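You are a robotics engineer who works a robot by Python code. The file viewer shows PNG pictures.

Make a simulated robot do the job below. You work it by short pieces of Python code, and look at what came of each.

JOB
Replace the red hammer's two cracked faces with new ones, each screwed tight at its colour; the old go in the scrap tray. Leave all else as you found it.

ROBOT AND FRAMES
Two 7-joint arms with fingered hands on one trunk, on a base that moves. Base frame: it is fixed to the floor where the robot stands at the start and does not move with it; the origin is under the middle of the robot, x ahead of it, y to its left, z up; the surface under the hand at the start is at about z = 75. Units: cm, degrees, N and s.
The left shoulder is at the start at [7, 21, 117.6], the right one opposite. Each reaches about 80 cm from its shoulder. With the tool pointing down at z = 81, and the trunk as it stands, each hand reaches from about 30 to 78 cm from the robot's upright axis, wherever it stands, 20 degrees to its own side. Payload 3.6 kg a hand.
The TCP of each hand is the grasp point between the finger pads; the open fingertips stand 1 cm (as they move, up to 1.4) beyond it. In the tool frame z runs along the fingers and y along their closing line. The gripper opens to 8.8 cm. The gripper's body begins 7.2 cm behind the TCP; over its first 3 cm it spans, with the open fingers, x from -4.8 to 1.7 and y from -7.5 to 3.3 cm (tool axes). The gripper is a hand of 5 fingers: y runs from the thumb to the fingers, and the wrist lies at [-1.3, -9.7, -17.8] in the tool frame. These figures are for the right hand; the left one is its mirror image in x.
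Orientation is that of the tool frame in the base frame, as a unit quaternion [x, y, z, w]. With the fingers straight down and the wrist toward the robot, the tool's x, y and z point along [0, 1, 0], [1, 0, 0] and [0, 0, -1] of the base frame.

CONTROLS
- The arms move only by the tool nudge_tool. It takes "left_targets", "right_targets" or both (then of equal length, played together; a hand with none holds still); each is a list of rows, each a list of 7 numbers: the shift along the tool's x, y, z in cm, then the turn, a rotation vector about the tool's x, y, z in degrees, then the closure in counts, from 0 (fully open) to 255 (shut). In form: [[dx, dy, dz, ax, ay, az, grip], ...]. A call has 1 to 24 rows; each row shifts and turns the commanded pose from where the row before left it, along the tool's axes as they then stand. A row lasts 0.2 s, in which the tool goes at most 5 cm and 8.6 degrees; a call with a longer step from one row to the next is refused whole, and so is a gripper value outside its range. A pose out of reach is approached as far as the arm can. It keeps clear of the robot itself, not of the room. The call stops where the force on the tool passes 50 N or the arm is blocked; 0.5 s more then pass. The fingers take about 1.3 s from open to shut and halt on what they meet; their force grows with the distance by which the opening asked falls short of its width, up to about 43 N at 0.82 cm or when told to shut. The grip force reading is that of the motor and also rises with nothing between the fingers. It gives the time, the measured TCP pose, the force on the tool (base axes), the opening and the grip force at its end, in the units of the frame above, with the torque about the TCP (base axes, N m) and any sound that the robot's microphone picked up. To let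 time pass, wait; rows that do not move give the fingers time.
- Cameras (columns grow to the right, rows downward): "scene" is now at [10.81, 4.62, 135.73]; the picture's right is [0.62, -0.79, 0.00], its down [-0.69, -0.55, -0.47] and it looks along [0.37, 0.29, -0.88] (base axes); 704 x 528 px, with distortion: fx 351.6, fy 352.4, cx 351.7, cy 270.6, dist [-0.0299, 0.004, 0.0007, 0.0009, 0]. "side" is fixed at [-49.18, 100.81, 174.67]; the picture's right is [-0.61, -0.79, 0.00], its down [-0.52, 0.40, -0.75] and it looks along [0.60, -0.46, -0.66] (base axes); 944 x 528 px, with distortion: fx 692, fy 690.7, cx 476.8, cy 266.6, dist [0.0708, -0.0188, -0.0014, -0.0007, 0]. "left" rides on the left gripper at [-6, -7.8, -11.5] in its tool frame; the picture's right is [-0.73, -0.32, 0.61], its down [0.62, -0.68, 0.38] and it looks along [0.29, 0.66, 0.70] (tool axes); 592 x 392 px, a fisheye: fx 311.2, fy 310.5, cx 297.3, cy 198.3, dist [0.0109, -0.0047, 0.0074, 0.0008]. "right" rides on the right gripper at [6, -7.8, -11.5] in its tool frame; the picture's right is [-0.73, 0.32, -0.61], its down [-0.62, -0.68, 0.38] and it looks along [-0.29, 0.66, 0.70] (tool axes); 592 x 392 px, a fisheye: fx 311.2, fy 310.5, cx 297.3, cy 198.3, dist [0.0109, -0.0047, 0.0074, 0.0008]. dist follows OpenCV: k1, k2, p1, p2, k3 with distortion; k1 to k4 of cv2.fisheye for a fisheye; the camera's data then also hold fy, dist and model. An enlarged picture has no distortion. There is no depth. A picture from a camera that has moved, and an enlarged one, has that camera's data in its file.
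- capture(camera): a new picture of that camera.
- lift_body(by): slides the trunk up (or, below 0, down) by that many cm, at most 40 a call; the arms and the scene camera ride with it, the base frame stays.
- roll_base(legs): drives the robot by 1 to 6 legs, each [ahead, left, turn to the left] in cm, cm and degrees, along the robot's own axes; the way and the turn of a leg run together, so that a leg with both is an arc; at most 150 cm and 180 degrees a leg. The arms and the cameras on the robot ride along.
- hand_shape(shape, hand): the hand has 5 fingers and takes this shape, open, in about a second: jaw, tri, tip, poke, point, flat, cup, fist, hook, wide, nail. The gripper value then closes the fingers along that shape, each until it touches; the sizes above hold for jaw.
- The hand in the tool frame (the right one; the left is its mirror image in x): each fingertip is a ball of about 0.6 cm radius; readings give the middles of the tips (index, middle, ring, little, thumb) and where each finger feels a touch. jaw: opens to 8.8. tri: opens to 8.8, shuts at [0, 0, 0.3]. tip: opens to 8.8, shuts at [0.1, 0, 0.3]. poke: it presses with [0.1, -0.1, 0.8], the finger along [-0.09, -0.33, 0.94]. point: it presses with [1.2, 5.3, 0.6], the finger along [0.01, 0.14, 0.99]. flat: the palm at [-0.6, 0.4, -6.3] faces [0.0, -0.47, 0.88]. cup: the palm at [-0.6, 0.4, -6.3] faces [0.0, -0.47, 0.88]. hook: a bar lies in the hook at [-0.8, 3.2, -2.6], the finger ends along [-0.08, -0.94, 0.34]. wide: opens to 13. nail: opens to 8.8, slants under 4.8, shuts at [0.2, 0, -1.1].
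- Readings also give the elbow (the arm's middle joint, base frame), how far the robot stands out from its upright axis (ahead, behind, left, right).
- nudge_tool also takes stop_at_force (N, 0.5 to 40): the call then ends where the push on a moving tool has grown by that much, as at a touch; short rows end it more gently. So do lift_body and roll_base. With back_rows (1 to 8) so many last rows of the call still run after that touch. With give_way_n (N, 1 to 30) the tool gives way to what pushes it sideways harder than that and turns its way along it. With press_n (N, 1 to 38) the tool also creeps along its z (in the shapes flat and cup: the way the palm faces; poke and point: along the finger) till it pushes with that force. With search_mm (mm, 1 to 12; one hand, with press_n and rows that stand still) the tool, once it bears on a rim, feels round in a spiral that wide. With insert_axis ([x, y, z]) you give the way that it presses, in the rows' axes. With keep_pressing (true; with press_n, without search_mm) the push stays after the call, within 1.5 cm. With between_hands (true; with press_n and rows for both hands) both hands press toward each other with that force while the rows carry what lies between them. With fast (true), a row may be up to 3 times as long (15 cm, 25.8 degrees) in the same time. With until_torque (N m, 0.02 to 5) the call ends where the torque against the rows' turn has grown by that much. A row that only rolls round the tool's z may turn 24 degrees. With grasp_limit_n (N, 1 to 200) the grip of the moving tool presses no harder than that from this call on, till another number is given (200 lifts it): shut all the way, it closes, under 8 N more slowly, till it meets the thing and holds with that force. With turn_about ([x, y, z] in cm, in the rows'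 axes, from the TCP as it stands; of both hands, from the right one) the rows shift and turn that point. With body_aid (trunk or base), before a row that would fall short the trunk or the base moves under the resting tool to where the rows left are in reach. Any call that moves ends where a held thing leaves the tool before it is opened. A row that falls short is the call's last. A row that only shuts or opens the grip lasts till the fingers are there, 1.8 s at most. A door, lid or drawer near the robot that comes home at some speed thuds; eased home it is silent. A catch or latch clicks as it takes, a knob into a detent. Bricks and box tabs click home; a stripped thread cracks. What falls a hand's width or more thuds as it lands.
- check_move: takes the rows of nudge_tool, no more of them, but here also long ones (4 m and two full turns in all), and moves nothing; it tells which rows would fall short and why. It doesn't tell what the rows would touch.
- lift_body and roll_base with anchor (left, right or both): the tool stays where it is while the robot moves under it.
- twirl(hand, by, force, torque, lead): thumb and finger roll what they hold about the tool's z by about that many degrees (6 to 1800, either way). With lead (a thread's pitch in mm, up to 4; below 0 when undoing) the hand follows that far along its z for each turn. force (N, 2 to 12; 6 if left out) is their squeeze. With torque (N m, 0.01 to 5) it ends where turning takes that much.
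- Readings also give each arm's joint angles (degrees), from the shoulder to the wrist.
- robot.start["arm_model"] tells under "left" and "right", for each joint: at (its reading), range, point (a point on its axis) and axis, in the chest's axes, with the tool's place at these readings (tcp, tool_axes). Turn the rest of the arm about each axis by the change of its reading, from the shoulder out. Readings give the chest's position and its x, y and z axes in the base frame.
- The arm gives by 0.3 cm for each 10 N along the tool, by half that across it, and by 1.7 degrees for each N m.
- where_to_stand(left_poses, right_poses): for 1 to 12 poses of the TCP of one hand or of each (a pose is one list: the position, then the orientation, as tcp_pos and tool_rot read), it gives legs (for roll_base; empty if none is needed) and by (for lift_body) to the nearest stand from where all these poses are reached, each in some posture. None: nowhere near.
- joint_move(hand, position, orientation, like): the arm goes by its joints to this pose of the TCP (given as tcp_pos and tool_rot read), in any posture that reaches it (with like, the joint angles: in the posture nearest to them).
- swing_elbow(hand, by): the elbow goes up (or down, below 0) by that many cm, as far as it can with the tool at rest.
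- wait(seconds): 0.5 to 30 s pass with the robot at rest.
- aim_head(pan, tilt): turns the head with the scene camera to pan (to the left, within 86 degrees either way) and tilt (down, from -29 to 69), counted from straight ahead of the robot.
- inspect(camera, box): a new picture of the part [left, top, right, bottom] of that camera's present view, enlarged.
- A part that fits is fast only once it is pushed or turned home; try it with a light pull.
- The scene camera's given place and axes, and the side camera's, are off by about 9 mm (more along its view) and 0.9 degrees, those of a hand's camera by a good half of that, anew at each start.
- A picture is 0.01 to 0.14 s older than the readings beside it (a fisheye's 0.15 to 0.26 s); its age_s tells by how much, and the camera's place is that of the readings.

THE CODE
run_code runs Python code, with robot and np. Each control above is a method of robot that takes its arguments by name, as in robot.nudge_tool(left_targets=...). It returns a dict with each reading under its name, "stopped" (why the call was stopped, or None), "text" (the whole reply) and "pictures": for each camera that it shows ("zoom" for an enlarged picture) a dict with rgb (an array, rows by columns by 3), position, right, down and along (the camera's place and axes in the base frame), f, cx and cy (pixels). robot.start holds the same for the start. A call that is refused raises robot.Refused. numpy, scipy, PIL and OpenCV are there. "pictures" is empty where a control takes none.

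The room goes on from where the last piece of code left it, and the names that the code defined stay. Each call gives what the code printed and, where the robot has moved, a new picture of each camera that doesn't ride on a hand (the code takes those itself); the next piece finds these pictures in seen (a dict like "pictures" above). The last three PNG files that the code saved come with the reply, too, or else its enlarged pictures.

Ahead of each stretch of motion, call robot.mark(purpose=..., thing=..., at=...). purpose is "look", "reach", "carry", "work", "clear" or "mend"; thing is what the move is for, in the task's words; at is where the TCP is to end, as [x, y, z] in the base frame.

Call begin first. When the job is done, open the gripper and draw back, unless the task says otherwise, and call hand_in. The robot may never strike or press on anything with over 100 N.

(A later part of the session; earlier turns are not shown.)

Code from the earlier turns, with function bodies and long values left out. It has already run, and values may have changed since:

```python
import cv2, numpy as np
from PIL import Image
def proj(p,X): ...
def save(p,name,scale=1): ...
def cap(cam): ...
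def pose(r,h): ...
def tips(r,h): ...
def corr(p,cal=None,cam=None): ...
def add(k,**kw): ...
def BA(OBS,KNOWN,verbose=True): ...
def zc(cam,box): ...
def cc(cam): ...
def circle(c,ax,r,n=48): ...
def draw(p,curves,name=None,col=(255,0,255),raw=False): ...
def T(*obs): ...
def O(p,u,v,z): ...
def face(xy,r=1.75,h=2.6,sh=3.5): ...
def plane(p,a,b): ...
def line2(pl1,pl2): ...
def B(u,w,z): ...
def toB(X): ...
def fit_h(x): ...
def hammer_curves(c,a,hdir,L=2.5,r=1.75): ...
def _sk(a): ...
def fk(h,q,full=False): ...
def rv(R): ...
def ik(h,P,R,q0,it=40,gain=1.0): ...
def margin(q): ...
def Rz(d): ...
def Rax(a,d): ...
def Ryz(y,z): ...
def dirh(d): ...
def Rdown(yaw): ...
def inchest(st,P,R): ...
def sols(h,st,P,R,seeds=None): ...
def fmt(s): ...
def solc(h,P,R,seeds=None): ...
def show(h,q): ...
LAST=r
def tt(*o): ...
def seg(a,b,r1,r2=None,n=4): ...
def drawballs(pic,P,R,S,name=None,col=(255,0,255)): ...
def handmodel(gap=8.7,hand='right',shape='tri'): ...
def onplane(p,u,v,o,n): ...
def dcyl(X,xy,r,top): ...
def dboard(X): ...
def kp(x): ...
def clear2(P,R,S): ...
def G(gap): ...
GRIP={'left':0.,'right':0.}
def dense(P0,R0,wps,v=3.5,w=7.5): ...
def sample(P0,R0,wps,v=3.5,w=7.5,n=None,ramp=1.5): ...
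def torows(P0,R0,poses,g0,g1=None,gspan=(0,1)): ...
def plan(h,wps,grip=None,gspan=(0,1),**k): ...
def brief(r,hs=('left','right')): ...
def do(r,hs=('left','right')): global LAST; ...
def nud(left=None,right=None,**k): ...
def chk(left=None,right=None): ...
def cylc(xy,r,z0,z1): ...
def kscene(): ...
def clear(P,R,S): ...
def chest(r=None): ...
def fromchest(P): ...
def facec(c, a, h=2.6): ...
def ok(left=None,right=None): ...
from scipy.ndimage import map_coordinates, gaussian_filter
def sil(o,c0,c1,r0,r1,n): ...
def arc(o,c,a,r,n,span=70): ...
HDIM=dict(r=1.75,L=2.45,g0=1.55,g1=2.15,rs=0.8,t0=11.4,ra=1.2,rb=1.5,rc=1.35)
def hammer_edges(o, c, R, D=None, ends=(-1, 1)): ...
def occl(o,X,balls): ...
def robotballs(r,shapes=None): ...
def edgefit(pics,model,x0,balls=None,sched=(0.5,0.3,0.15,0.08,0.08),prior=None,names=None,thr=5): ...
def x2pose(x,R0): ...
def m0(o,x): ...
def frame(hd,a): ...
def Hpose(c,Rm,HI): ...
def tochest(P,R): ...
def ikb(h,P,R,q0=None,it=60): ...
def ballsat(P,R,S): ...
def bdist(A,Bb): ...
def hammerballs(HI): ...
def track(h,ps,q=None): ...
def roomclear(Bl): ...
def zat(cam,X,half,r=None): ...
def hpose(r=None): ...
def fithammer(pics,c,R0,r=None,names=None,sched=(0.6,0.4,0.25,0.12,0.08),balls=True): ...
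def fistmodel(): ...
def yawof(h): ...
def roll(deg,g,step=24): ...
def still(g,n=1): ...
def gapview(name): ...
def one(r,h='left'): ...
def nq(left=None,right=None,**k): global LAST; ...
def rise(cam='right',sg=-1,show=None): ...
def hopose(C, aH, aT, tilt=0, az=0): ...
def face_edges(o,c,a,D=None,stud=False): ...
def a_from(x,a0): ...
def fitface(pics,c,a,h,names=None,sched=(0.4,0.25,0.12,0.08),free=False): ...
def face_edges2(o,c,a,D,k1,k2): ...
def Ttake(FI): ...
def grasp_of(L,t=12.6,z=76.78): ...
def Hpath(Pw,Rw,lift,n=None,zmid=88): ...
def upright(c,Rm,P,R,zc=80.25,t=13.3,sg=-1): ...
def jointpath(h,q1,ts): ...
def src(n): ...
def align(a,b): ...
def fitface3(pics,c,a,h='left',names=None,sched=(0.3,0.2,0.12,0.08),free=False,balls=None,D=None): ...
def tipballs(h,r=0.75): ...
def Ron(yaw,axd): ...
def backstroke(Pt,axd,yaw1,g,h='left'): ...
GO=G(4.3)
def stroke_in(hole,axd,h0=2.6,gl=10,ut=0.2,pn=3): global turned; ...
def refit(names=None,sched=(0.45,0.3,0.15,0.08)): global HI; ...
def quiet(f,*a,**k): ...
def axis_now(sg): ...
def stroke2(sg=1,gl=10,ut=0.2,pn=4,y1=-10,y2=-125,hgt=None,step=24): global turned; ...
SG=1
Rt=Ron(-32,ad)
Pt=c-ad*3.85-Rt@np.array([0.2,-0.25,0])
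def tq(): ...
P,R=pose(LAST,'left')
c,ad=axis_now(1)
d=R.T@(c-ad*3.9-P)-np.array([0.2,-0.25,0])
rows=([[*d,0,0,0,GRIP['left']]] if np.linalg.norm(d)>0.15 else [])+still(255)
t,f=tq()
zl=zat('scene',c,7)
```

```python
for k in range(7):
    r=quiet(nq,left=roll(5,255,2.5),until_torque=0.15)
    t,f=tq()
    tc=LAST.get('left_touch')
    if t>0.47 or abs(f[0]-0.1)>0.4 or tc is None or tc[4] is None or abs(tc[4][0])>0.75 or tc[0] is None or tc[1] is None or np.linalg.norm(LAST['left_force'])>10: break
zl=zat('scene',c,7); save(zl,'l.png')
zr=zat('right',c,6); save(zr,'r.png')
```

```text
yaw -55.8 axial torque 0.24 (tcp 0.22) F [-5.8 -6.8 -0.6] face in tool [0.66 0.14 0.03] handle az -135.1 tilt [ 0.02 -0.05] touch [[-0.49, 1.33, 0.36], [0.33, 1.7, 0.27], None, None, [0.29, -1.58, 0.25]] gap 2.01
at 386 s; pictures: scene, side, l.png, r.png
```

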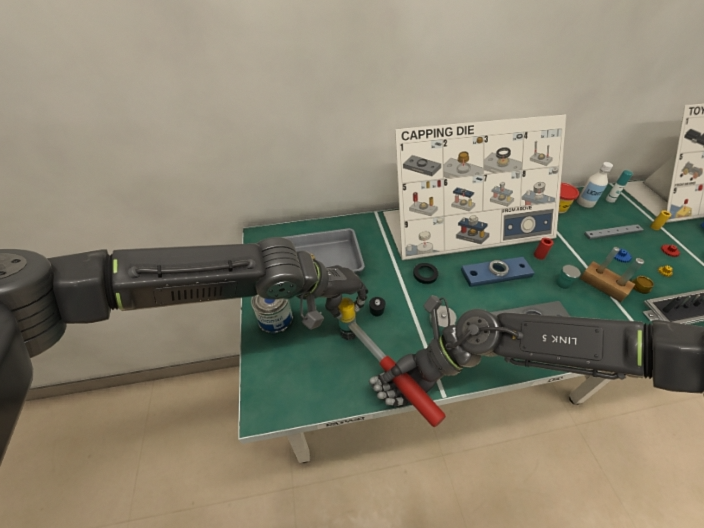

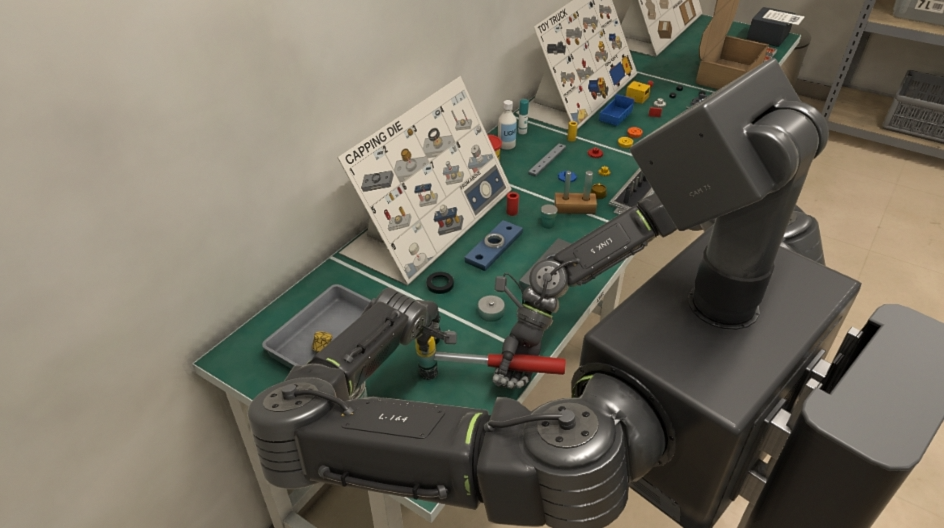

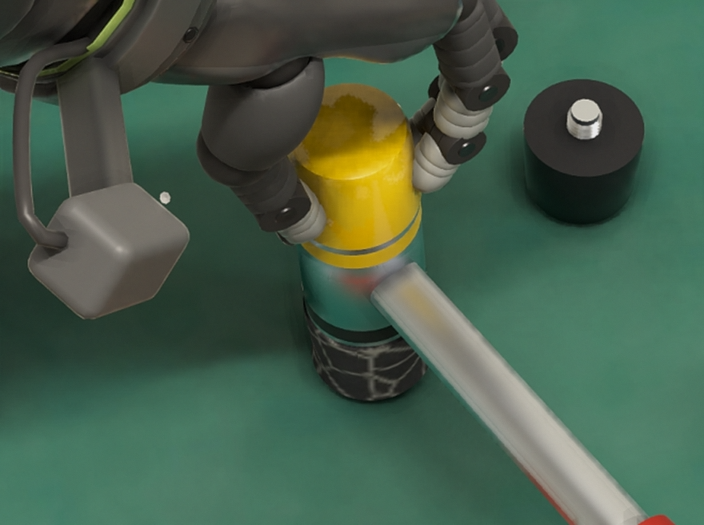

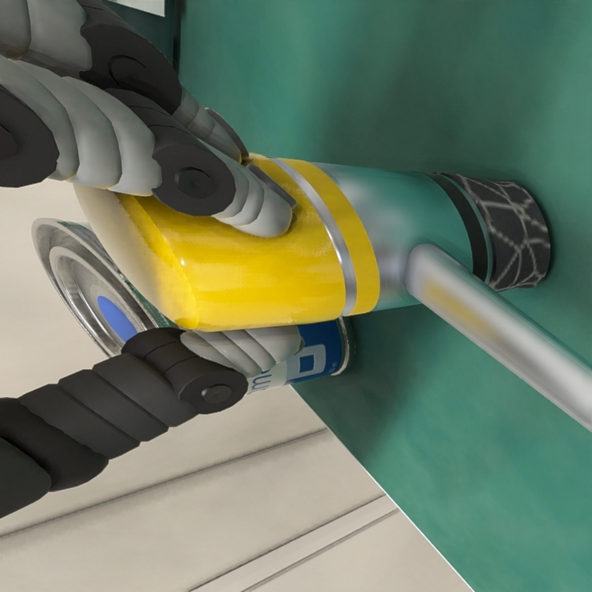

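```python
print(LAST['text'][:900])
c,Rm=hpose();ad=Rm[:,1]
z1=zat('right',c-ad*3.8,2.2);z2=zat('scene',c-ad*4.5,2.5);z3=zat('left',c-ad*4.5,2.3)
def hp(p,name,s=6,g=10):
    im=p['rgb'].astype(float).sum(2)/3;d=gaussian_filter(im,1.0)-gaussian_filter(im,s)
    o=np.clip(128+g*d,0,255).astype(np.uint8);Image.fromarray(np.hstack([p['rgb'],np.stack([o]*3,2)])).save(name)
hp(z1,'a.png');hp(z2,'b.png');hp(z3,'c.png')
```

```text
time: 386.4
left_tcp_pos: [20.92, 56.71, 84.17]
left_tool_rot: [0.931, 0.363, 0.004, 0.037]
left_force: [-5.8, -6.8, -0.6]
left_ft_torque: [-0.06, 0.03, 0.22]
left_finger_gap: 2.01
left_finger_force: 29.9
left_shape: tri
left_fingertips: [[-0.59, 1.45, 0.21], [0.31, 1.9, 0.33], [2.1, -0.4, -5.46], [3.07, -0.47, -5.86], [0.2, -1.9, 0.15]]
left_touch: [[-0.49, 1.33, 0.36], [0.33, 1.7, 0.27], -, -, [0.29, -1.58, 0.25]]
left_joint angles: [76.1, 31.4, -101.1, 96.3, 62.2, -33.5, 21.3]
left_elbow: [-2.29, 88.39, 110.38]
right_tcp_pos: [9.14, 50.47, 80.17]
right_tool_rot: [0.704, 0.249, -0.106, -0.657]
right_force: [4.9, 5.7, -1.3]
right_ft_torque: [-0.09, 0.18, 0.29]
right_finger_gap: 0.0
right_finger_force: 43.0
right_shape: jaw
right_fingertips: [[0.52, -0.48, -0.04], [-0.89, -0.4, -0.25], [-2.18, -0.18, -0.28], [-3.54, -0.1, -1.03], [-0.08, 0.6, -0.33]]
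right_touch: [[0.74, 1.23, -3.75], -,
at 386 s; pictures: a.png, b.png, c.png
```

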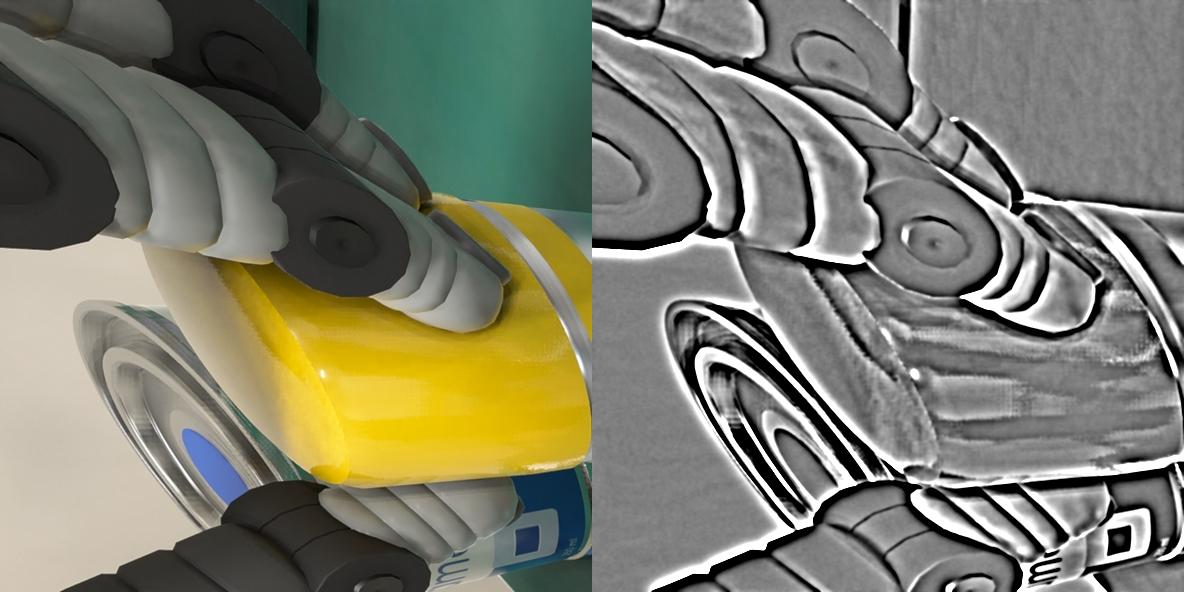

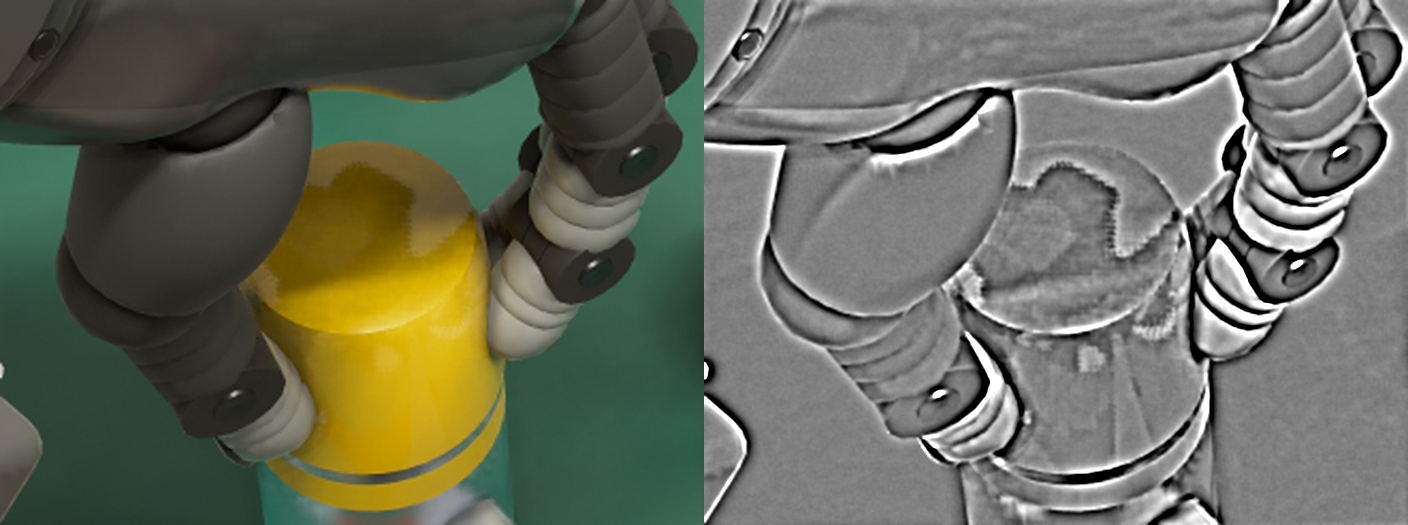

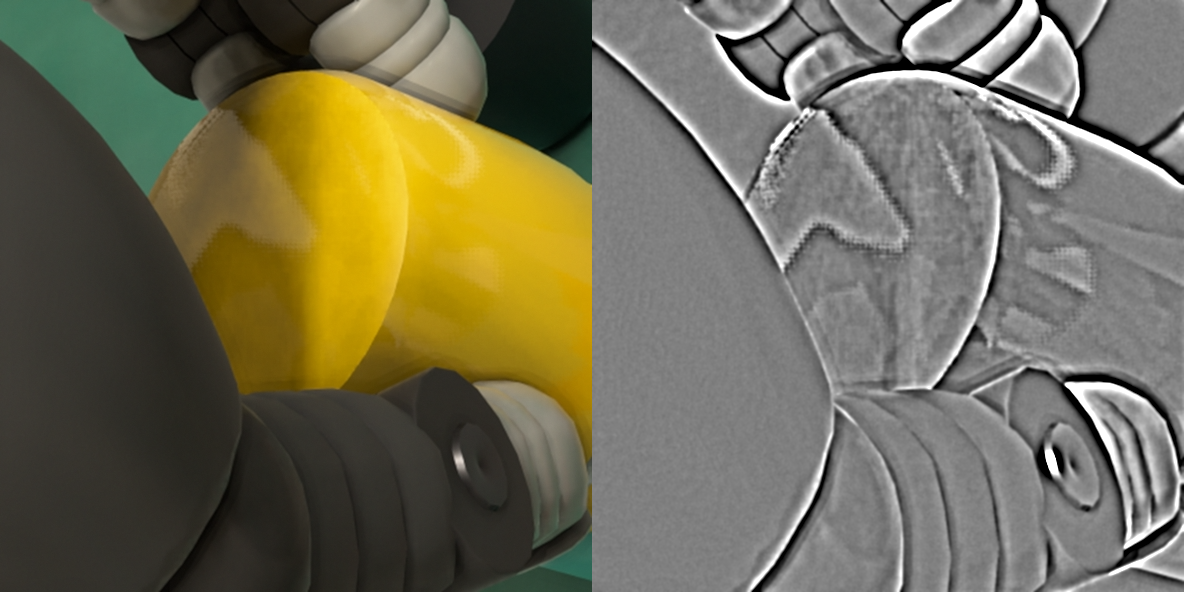

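```python
def disc(cam='left',top=5.08):
    c,Rm=hpose();ad=Rm[:,1]*SG;X=c-ad*top
    p=zat(cam,X,2.3);return p,X,ad,Rm[:,0]
D0=[disc('left'),disc('scene')]
r=quiet(nq,left=[[0.3,0.0,0,0,0,2.5,255],[0.1,0,0,0,0,2.5,255]]);t,f=tq();print(LAST['left_fingertips'])
D1=[disc('left'),disc('scene')]
def holdok(f):
    tc=LAST.get('left_touch')
    return not(abs(f[0]-0.15)>0.5 or tc is None or tc[4] is None or abs(tc[4][0]-f[0])>0.9 or tc[0] is None or tc[1] is None or np.linalg.norm(LAST['left_force'])>10)
for k in range(4):
    if t>0.47 or not holdok(f): break
    r=quiet(nq,left=roll(5,255,2.5))
    t,f=tq();print(LAST['left_fingertips'])
D2=[disc('left'),disc('scene')]
zl=zat('scene',c,7); save(zl,'l.png')
```

```text
yaw -61.0 axial torque 0.21 (tcp 0.16) F [ -8.6 -10.1   0.5] face in tool [0.99 0.21 0.15] handle az -135.2 tilt [-0.03 -0.03] touch [[-0.5, 0.92, 0.11], [0.15, 1.73, 0.36], None, None, [0.37, -1.29, 0.27]] gap 1.88
[[-0.83, 0.91, 0.15], [0.09, 1.99, 0.34], [2.1, -0.4, -5.46], [3.07, -0.47, -5.86], [0.27, -1.56, 0.21]]
at 387 s; pictures: scene, side, l.png
```

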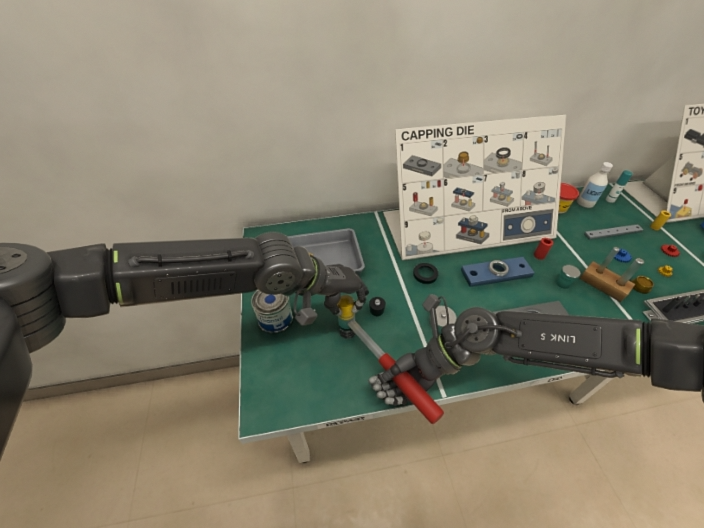

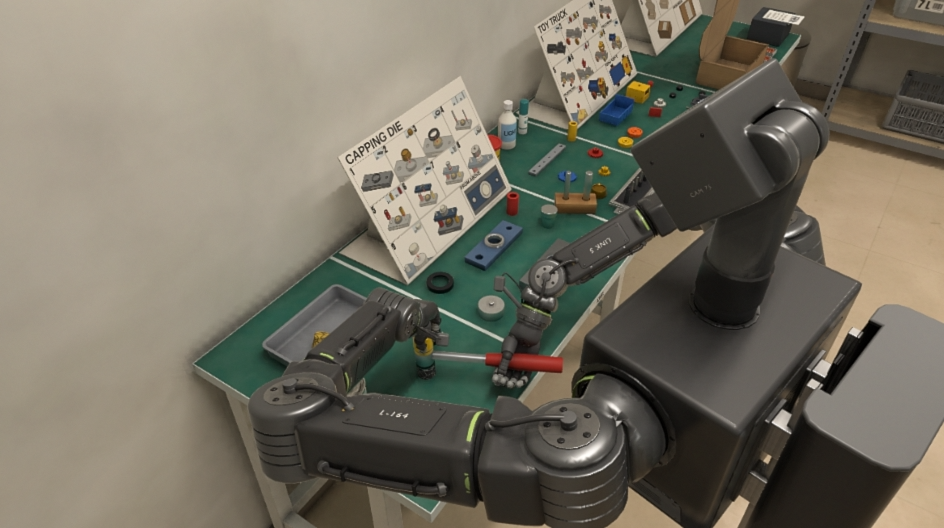

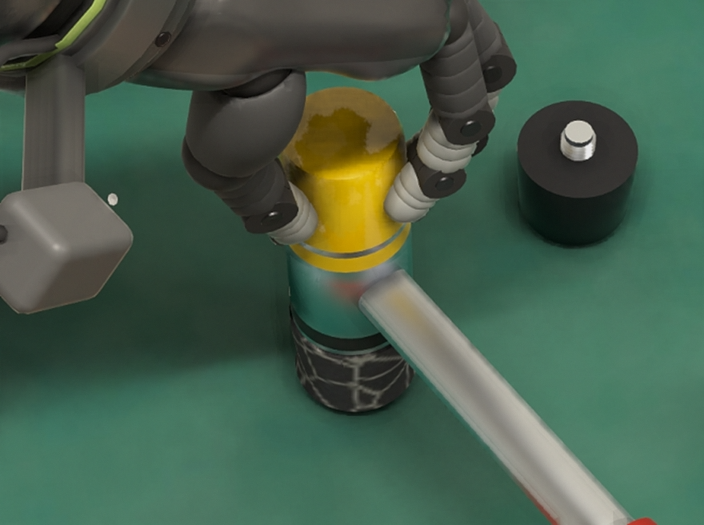

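```python
robot.mark(purpose='clear',thing='new yellow face',at=LAST['left_tcp_pos'])
nq(left=still(G(5.2)))
c,Rm=refit(['a.png',None,'b.png','c.png',None])
print(LAST['right_touch'],LAST['right_fingertips'],LAST['right_tcp_pos'])
D3=[disc('left'),disc('scene')]
```

```text
t 389.7 None [21.26, 56.73, 84.24] F [0.6, 1.5, 0.2] T [-0.01, -0.02, 0.04] gap 5.21 touch None yaw -61 elz 111.15 | rightF [-0.8, 0.7, -4.1] []
fit n [65, 69, 74, 66, 88] median 0.018
head [22.06 56.52 80.22] axis [-0.03 -0.01 -1.  ] handle [-0.73 -0.69  0.03]
in hand [14.21  2.56 -0.66] axis [-0.2   0.97  0.12] handle [-0.95 -0.17 -0.26]
[[0.77, 1.33, -4.02], None, None, None, [-0.04, -1.53, -4.75]] [[0.52, -0.48, -0.04], [-0.89, -0.4, -0.25], [-2.18, -0.18, -0.28], [-3.54, -0.1, -1.03], [-0.16, 0.73, -0.33]] [9.04, 50.25, 80.15]
at 390 s; pictures: scene, side, a.png, b.png, c.png
```

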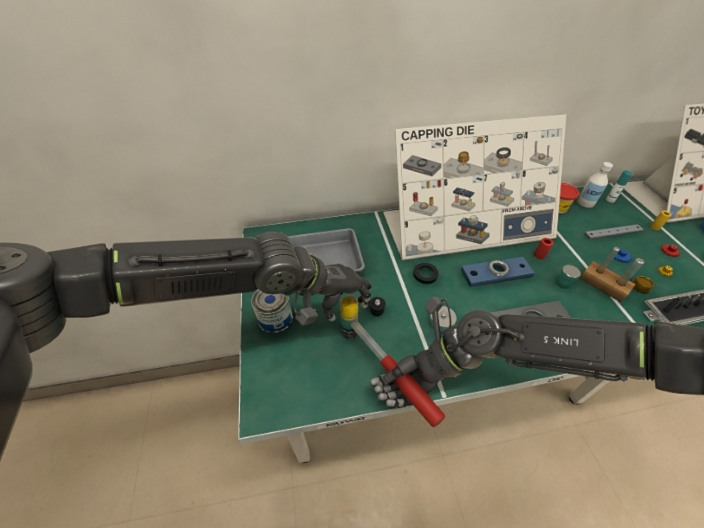

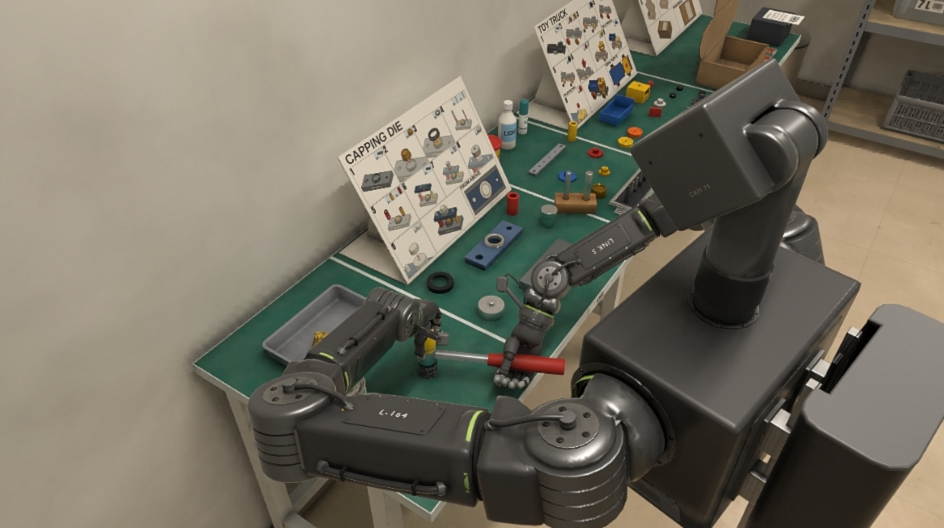

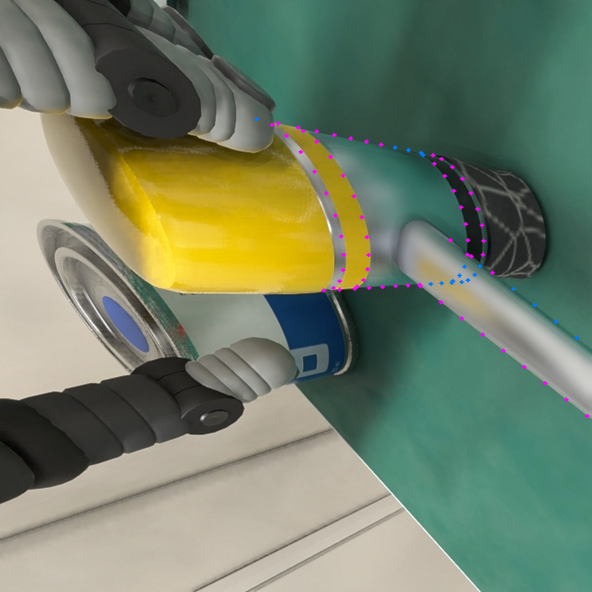

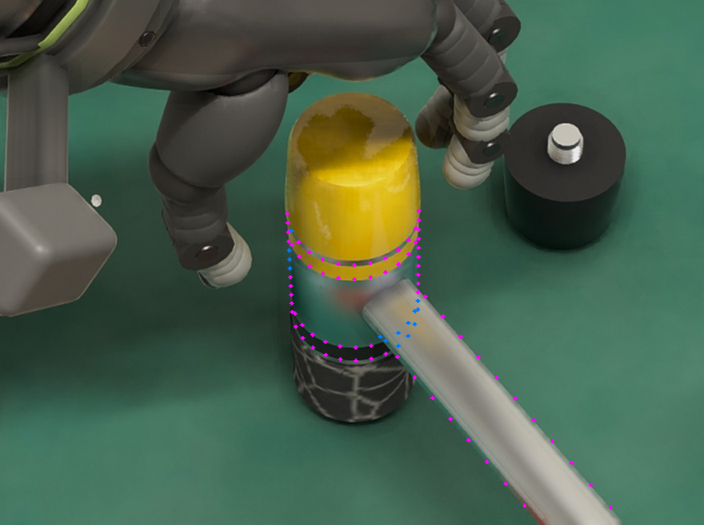

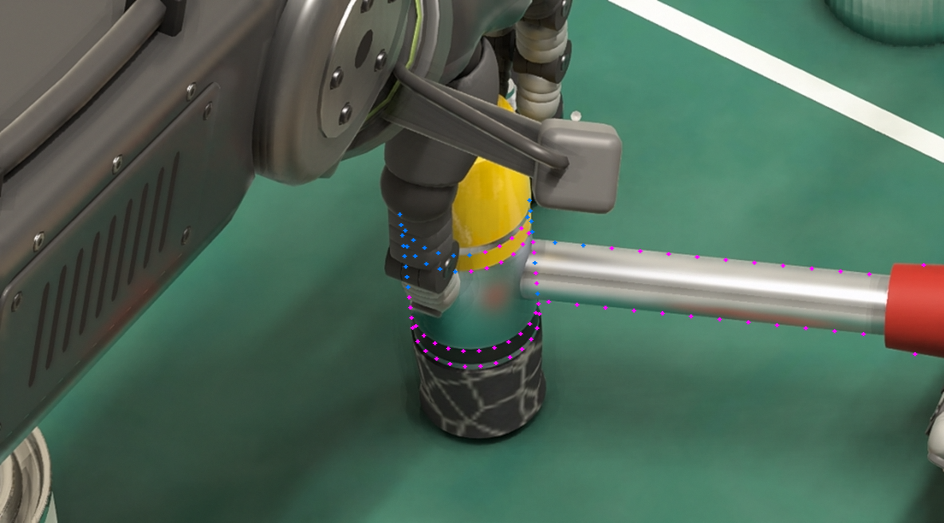

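```python
def unwarp(D,n=160,R_=1.6,refine=True):
    p,X,ad,hd=D;q=corr(p);e1=hd-ad*(hd@ad);e1/=np.linalg.norm(e1);e2=np.cross(-ad,e1)
    g=np.linspace(-R_,R_,n);a,b=np.meshgrid(g,g);rr=np.hypot(a,b)
    pts=X+a.reshape(-1,1)*e1+b.reshape(-1,1)*e2+(0.2*(rr.reshape(-1,1)/1.55)**2-0.12)*ad
    uv=proj(q,pts);im=p['rgb'].astype(float)
    return np.stack([map_coordinates(im[:,:,k],[uv[:,1],uv[:,0]],order=1).reshape(n,n) for k in range(3)],2)
ims=[];
for j in (0,1):
    row=[];row2=[]
    for D in (D0,D1,D3):
        u=unwarp(D[j],240,1.8);row.append(u.astype(np.uint8))
        l=np.log(u[:,:,0]+u[:,:,1]-2*u[:,:,2]*0.9+20+0*1).clip(0,None) if False else np.log(np.maximum(u[:,:,0]-u[:,:,2],1))
        d=gaussian_filter(l,1.5)-gaussian_filter(l,8);row2.append(np.stack([np.clip(128+d*5000,0,255).astype(np.uint8)]*3,2))
    ims+= [np.hstack(row),np.hstack(row2)]
Image.fromarray(np.vstack(ims)).save('a.png')
```

```text
at 390 s; pictures: a.png
```

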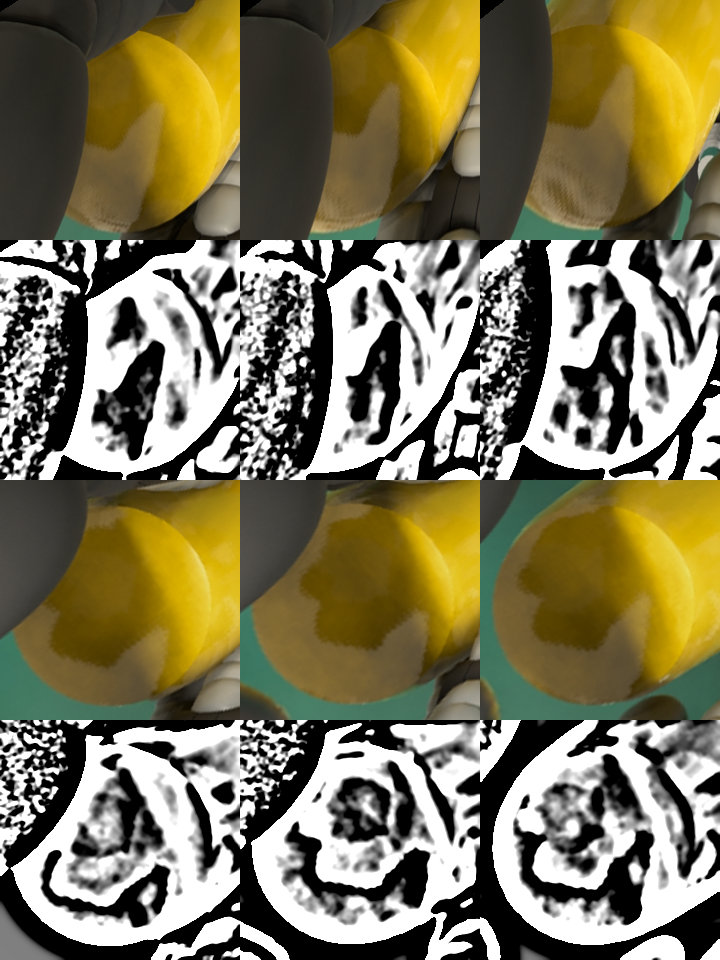

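```python
def feat(D,s1=1.2,s2=3.5):
    u=unwarp(D,240,1.8);l=np.log(u[:,:,0]+u[:,:,1]+5)
    d=gaussian_filter(l,s1)-gaussian_filter(l,s2)
    g=np.linspace(-1.8,1.8,240);a,b=np.meshgrid(g,g)
    yel=(u[:,:,0]>u[:,:,2]*1.6)&(np.hypot(a,b)<1.4)
    loc=np.sqrt(gaussian_filter(d*d,3));s=np.percentile(loc[yel],35)
    m=yel&(loc<2.0*s)
    return (d/np.maximum(loc,s)*m).astype(np.float32),m
def turnof(Da,Db,rng=60,**k):
    A,ma=feat(Da,**k);Bq,mb=feat(Db,**k);out=[]
    for ang in np.arange(-rng,rng+0.1,1.0):
        M=cv2.getRotationMatrix2D((119.5,119.5),ang,1);Ar=cv2.warpAffine(A,M,(240,240))
        cm=cv2.matchTemplate(np.pad(Bq,12),Ar,cv2.TM_CCORR)/np.sqrt((A*A).sum()*(Bq*Bq).sum())
        j=np.unravel_index(cm.argmax(),cm.shape);out.append((cm.max(),ang,j[1]-12,j[0]-12))
    out.sort(reverse=True);b=out[0];sec=[o for o in out if abs(o[1]-b[1])>8][0]
    return 'best %.2f at %d deg shift %d,%d | next %.2f at %d'%(b[0],b[1],b[2],b[3],sec[0],sec[1])
print('L0-S0',turnof(D0[0],D0[1]));print('L3-S3',turnof(D3[0],D3[1]))
print('L0-L3',turnof(D0[0],D3[0]));print('S0-S3',turnof(D0[1],D3[1]));print('L1-L3',turnof(D1[0],D3[0]));print('S1-S3',turnof(D1[1],D3[1]))
Image.fromarray(np.hstack([np.clip(128+60*feat(D)[0],0,255).astype(np.uint8) for D in (D0[0],D0[1],D3[0],D3[1])])).save('a.png')
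```

```text
L0-S0 best 0.20 at 1 deg shift -4,1 | next 0.12 at -8
L3-S3 best 0.28 at 1 deg shift 0,1 | next 0.18 at -8
L0-L3 best 0.16 at 2 deg shift 9,-12 | next 0.12 at 58
S0-S3 best 0.14 at -2 deg shift 12,-6 | next 0.12 at -16
L1-L3 best 0.19 at -5 deg shift -9,-1 | next 0.19 at 6
S1-S3 best 0.15 at -23 deg shift -9,-4 | next 0.11 at -4
at 390 s; pictures: a.png
```

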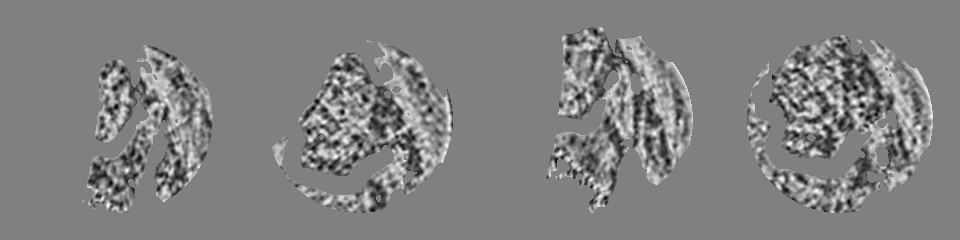

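```python
robot.mark(purpose='work',thing='new yellow face',at=[22.1,56.6,84.2])
def centre(yaw,hgt=4.0,off=(0.03,-0.1,0),g=None):
    g=GRIP['left'] if g is None else g
    c,ad=axis_now(SG);Pt=c-ad*hgt-Ron(yaw,ad)@np.array(off)
    rows=backstroke(Pt,ad,yaw,g)[1:]
    rows[-1]=rows[-1][:6]+[GO]
    if not ok(left=rows): return None
    quiet(nq,left=rows)
    c,ad=axis_now(SG);P,R=pose(LAST,'left');d=R.T@(c-ad*hgt-P)-np.array(off);print('head',c,'axis',ad,'off',d)
    return ([[*d,0,0,0,GO]] if np.linalg.norm(d[:2])>0.12 or abs(d[2])>0.25 else [])
def snug(pre,deg,gl,ut,step=8):
    global LAST
    rows=pre+still(255)+roll(deg,255,step)
    if not ok(left=rows): return
    y0=yawof('left')
    r1=robot.nudge_tool(left_targets=rows,grasp_limit_n=gl,until_torque=ut)
    r2=robot.nudge_tool(left_targets=still(GO));GRIP['left']=GO
    LAST=r1;one(r1,'left');print('turned',y0-yawof('left'),r1['left_fingertips'],'right T',r1['right_ft_torque']);LAST=r2;one(r2,'left')
    return r1
pre=centre(-33)
r1=snug(pre,48,22,0.38)
c,Rm=refit(['a.png',None,'b.png',None,None])
```

```text
head [22.12 56.38 80.29] axis [-0.04  0.   -1.  ] off [-0.68  0.07 -0.12]
t 394.3 None [21.95, 55.86, 84.31] F [-6.6, -5.7, 2.5] T [-0.02, 0.0, 0.21] gap 2.15 touch [[-0.5, 1.0, 0.27], [0.79, 1.66, 0.27], None, None, [-0.38, -1.27, 0.16]] yaw -81 elz 109.48 | rightF [3.9, 5.2, -1.0] []
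turned 47.85757661811033 [[-0.81, 1.2, 0.27], [0.69, 1.91, 0.29], [2.14, -0.43, -5.48], [3.06, -0.4, -5.92], [-0.55, -1.48, 0.09]] right T [-0.06, 0.19, 0.2]
t 396.9 None [22.12, 55.92, 84.42] F [0.0, 0.2, 0.0] T [-0.01, 0.0, -0.01] gap 4.54 touch [None, [0.73, 2.67, 0.3], None, None, None] yaw -81 elz 109.48 | rightF [1.5, 0.6, -3.0] []
fit n [35, 50, 38, 48, 64] median 0.028
head [22.71 56.1  79.83] axis [ 0.04 -0.1  -0.99] handle [-0.75 -0.66  0.04]
in hand [14.53  3.04 -1.26] axis [-0.2   0.98  0.01] handle [-0.96 -0.19 -0.22]
at 397 s; pictures: scene, side, a.png, b.png
```

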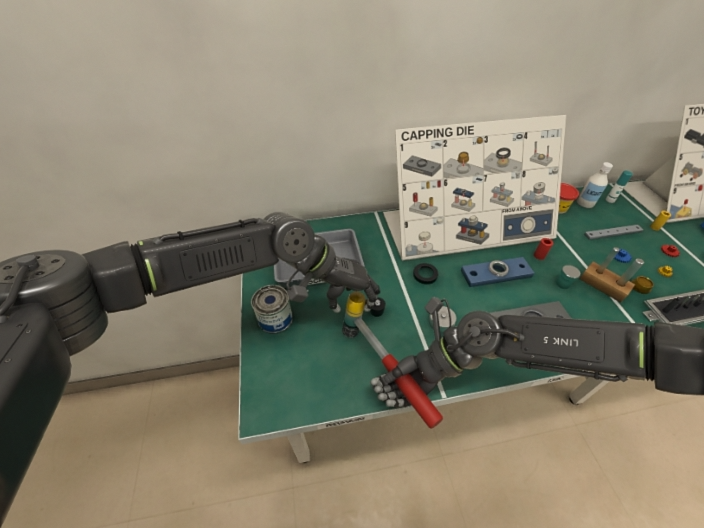

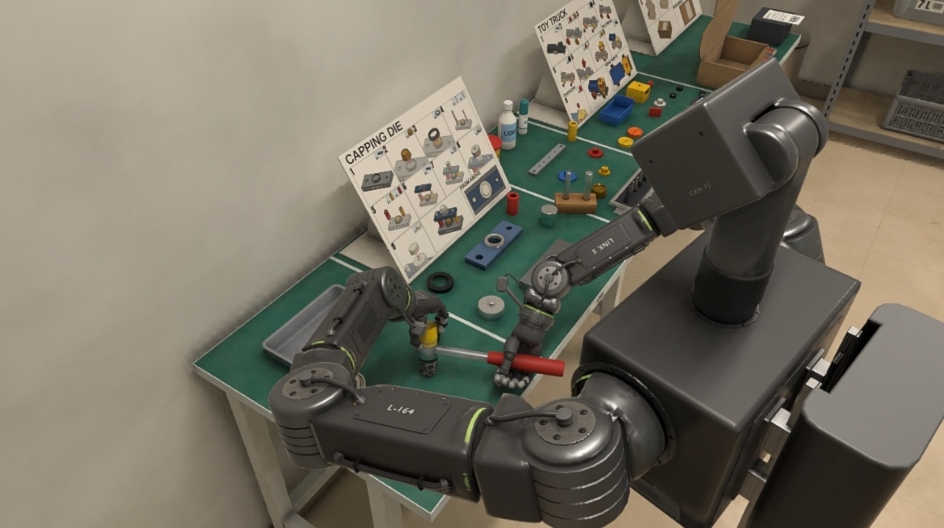

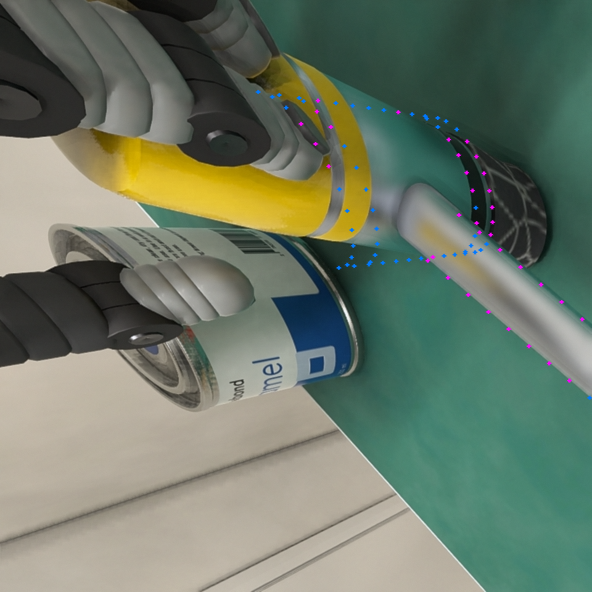

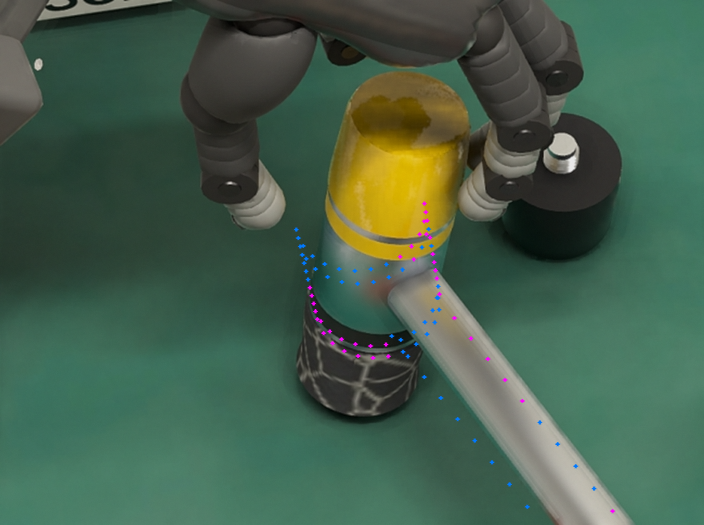

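```python
c,Rm=hpose()
ps=[zat('right',c,6),cc('right'),zat('scene',c,7),zat('side',c,7),cc('left')]
c0=np.array([23.0,55.6,80.3])
for ang in (-15,-22):
    Rg=Rax(Rm[:,0],ang)@Rm
    print(ang,Rg[:,1]);H=fithammer(ps,c0,Rg,names=['a.png',None,'b.png','c.png',None],sched=(0.8,0.5,0.3,0.15,0.08))
print(LAST['right_touch'],LAST['right_fingertips'],HDIM)
for h in('left','right'): print([j['range'] for j in robot.start['arm_model'][h]['joints']] if 'joints' in robot.start['arm_model'][h] else robot.start['arm_model'][h])
```

```text
-15 [-0.14  0.1  -0.99]
fit n [55, 59, 77, 77, 84] median 0.02
head [22.89 55.7  80.34] axis [-0.11  0.11 -0.99] handle [-0.77 -0.64  0.02]
in hand [14.58  2.59 -1.75] axis [-0.22  0.94  0.26] handle [-0.97 -0.17 -0.2 ]
-22 [-0.21  0.19 -0.96]
fit n [53, 59, 76, 77, 84] median 0.021
head [22.89 55.7  80.34] axis [-0.11  0.11 -0.99] handle [-0.77 -0.64  0.02]
in hand [14.58  2.59 -1.75] axis [-0.22  0.94  0.26] handle [-0.97 -0.17 -0.2 ]
[[0.86, 1.29, -4.09], None, None, None, [0.03, -1.46, -4.82]] [[0.45, -0.55, -0.08], [-0.89, -0.4, -0.25], [-2.18, -0.18, -0.28], [-3.54, -0.1, -1.03], [-0.16, 0.73, -0.33]] {'r': 1.7, 'L': 2.45, 'g0': 1.54, 'g1': 2.15, 'rs': 0.78, 't0': 11.4, 'ra': 1.16, 'rb': 1.47, 'rc': 1.41}
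{'at': [-46.4, 47.25, 61.09, 93.86, 83.41, -66.36, -36.39], 'range': [[-66.0, 170.0], [-23.0, 147.0], [-147.0, 147.0], [2.0, 144.0], [-164.0, 164.0], [-81.0, 81.0], [-172.0, 172.0]], 'point': [[6.79, 14.04, 0.05], [6.79, 20.83, 0.06], [2.28, 27.59, -4.24], [-5.94, 45.11, -14.01], [0.53, 52.42, -14.16], [16.96, 63.18, -11.65], [20.28, 63.19, -16.04]], 'axis': [[0.0, -1.0, -0.0017], [0.6908, 0.0012, -0.723], [0.4908, -0.7351, 0.4677], [0.3481, -0.3266, -0.8787], [-0.8299, -0.5433, -0.1269], [0.473, -0.8058, 0.3564], [-0.6038, -0.0019, 0.7971]], 'slides': [False, False, False, False, False, False, False], 'tcp': [26.69, 61.96, -29.41], 'tool_axes': [[0.0, 1.0, 0.0023], [1.0, 0.0, 0.0025], [0.0025, 0.0023, -1.0]]}
{'at': [102.59, 18.7, -93.07, 93.21, -113.99, 80.82, -102.89], 'range': [[-66.0, 170.0], [-23.0, 147.0], [-147.0, 147.0], [2.0, 144.0], [-164.0, 164.0], [-81.0, 81.0], [-172.0, 172.0]], 'point': [[6.79, -14.44, 0.0], [6.79, -21.23, -0.01], [15.3, -24.18, 1.9], [36.08, -28.32, 6.41], [41.36, -20.13, 7.09], [46.74, -1.08, 7.25], [50.06, -1.06, 2.87]], 'axis': [[0.0, -1.0, -0.0017], [0.2196, 0.0017, -0.9756], [0.9241, -0.3209, 0.2075], [-0.2026, 0.049, 0.978], [0.2718, 0.9623, 0.0081], [-0.7771, 0.2244, -0.588], [0.6037, 0.002, -0.7972]], 'slides': [False, False, False, False, False, False, False], 'tcp': [56.47, 0.23, -10.5], 'tool_axes': [[-0.0001, 1.0, 0.0024], [1.0, 0.0001, 0.0024], [0.0024, 0.0024, -1.0]]}
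at 397 s; pictures: a.png, b.png, c.png
```

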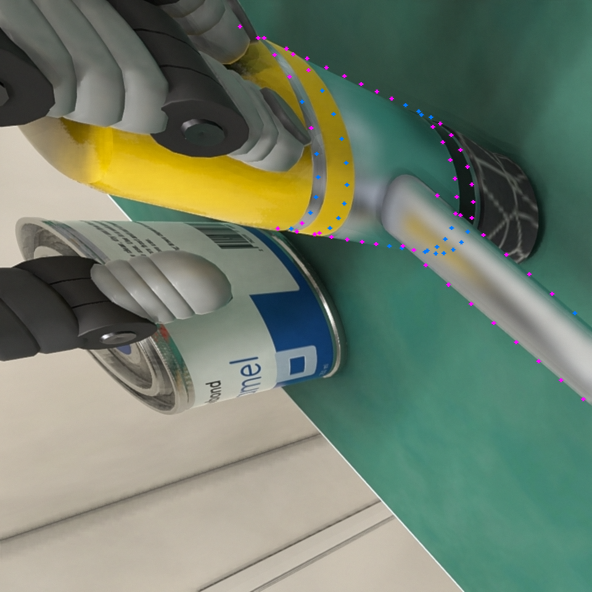

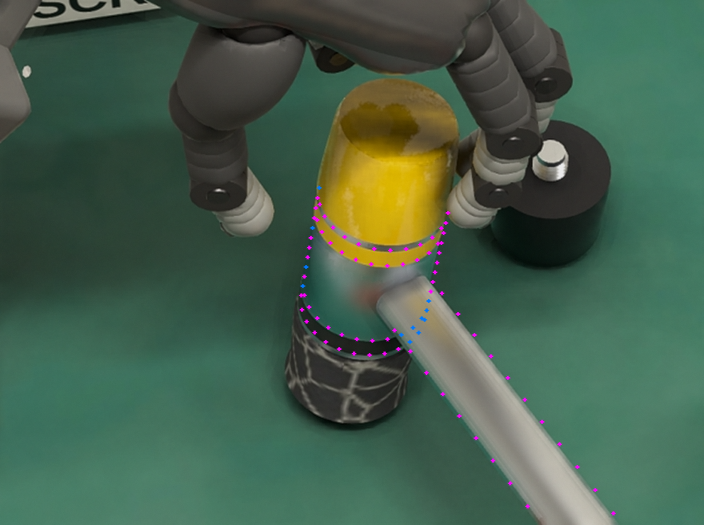

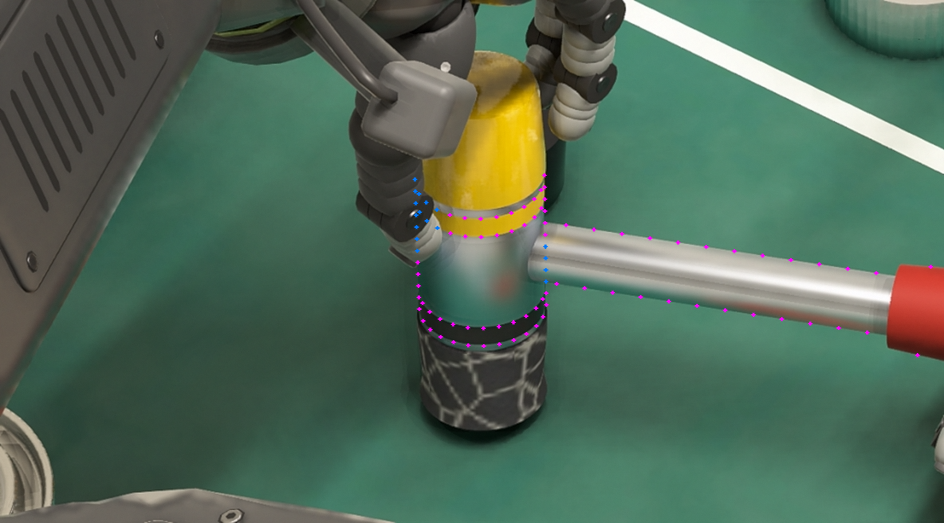

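```python
HI=H
c,ad=axis_now(1)
Rt=Ron(-45,ad);Pt=c-ad*4.0-Rt@np.array([0.03,-0.1,0])
P,R=pose(LAST,'left');Rm_=Ron(yawof('left')+4,ad)
rows,pp=plan('left',[(Pt,Rm_)],n=2,grip=G(4.8))
rows+=roll(yawof('left')+4+45,G(4.8),16)
robot.mark(purpose='mend',thing='red hammer',at=list(np.round(Pt,1)))
if ok(left=rows):
    nq(left=rows)
    c,ad=axis_now(1);P,R=pose(LAST,'left');d=R.T@(c-ad*4.0-P)-np.array([0.03,-0.1,0]);print(c,ad,d,R.T@ad)
zl=zat('scene',c,7); save(zl,'l.png');zl=zat('right',c,6); save(zl,'r.png')
```

```text
t 398.6 None [23.59, 55.4, 84.12] F [0.2, -0.4, -0.9] T [-0.01, -0.02, 0.02] gap 4.86 touch None yaw -45 elz 113.02 | rightF [-0.4, 0.2, -3.9] []
[23.18 55.24 80.35] [-0.18  0.2  -0.96] [-0.6   0.88 -0.22] [ 0.02 -0.11  0.99]
at 399 s; pictures: scene, side, l.png, r.png
```

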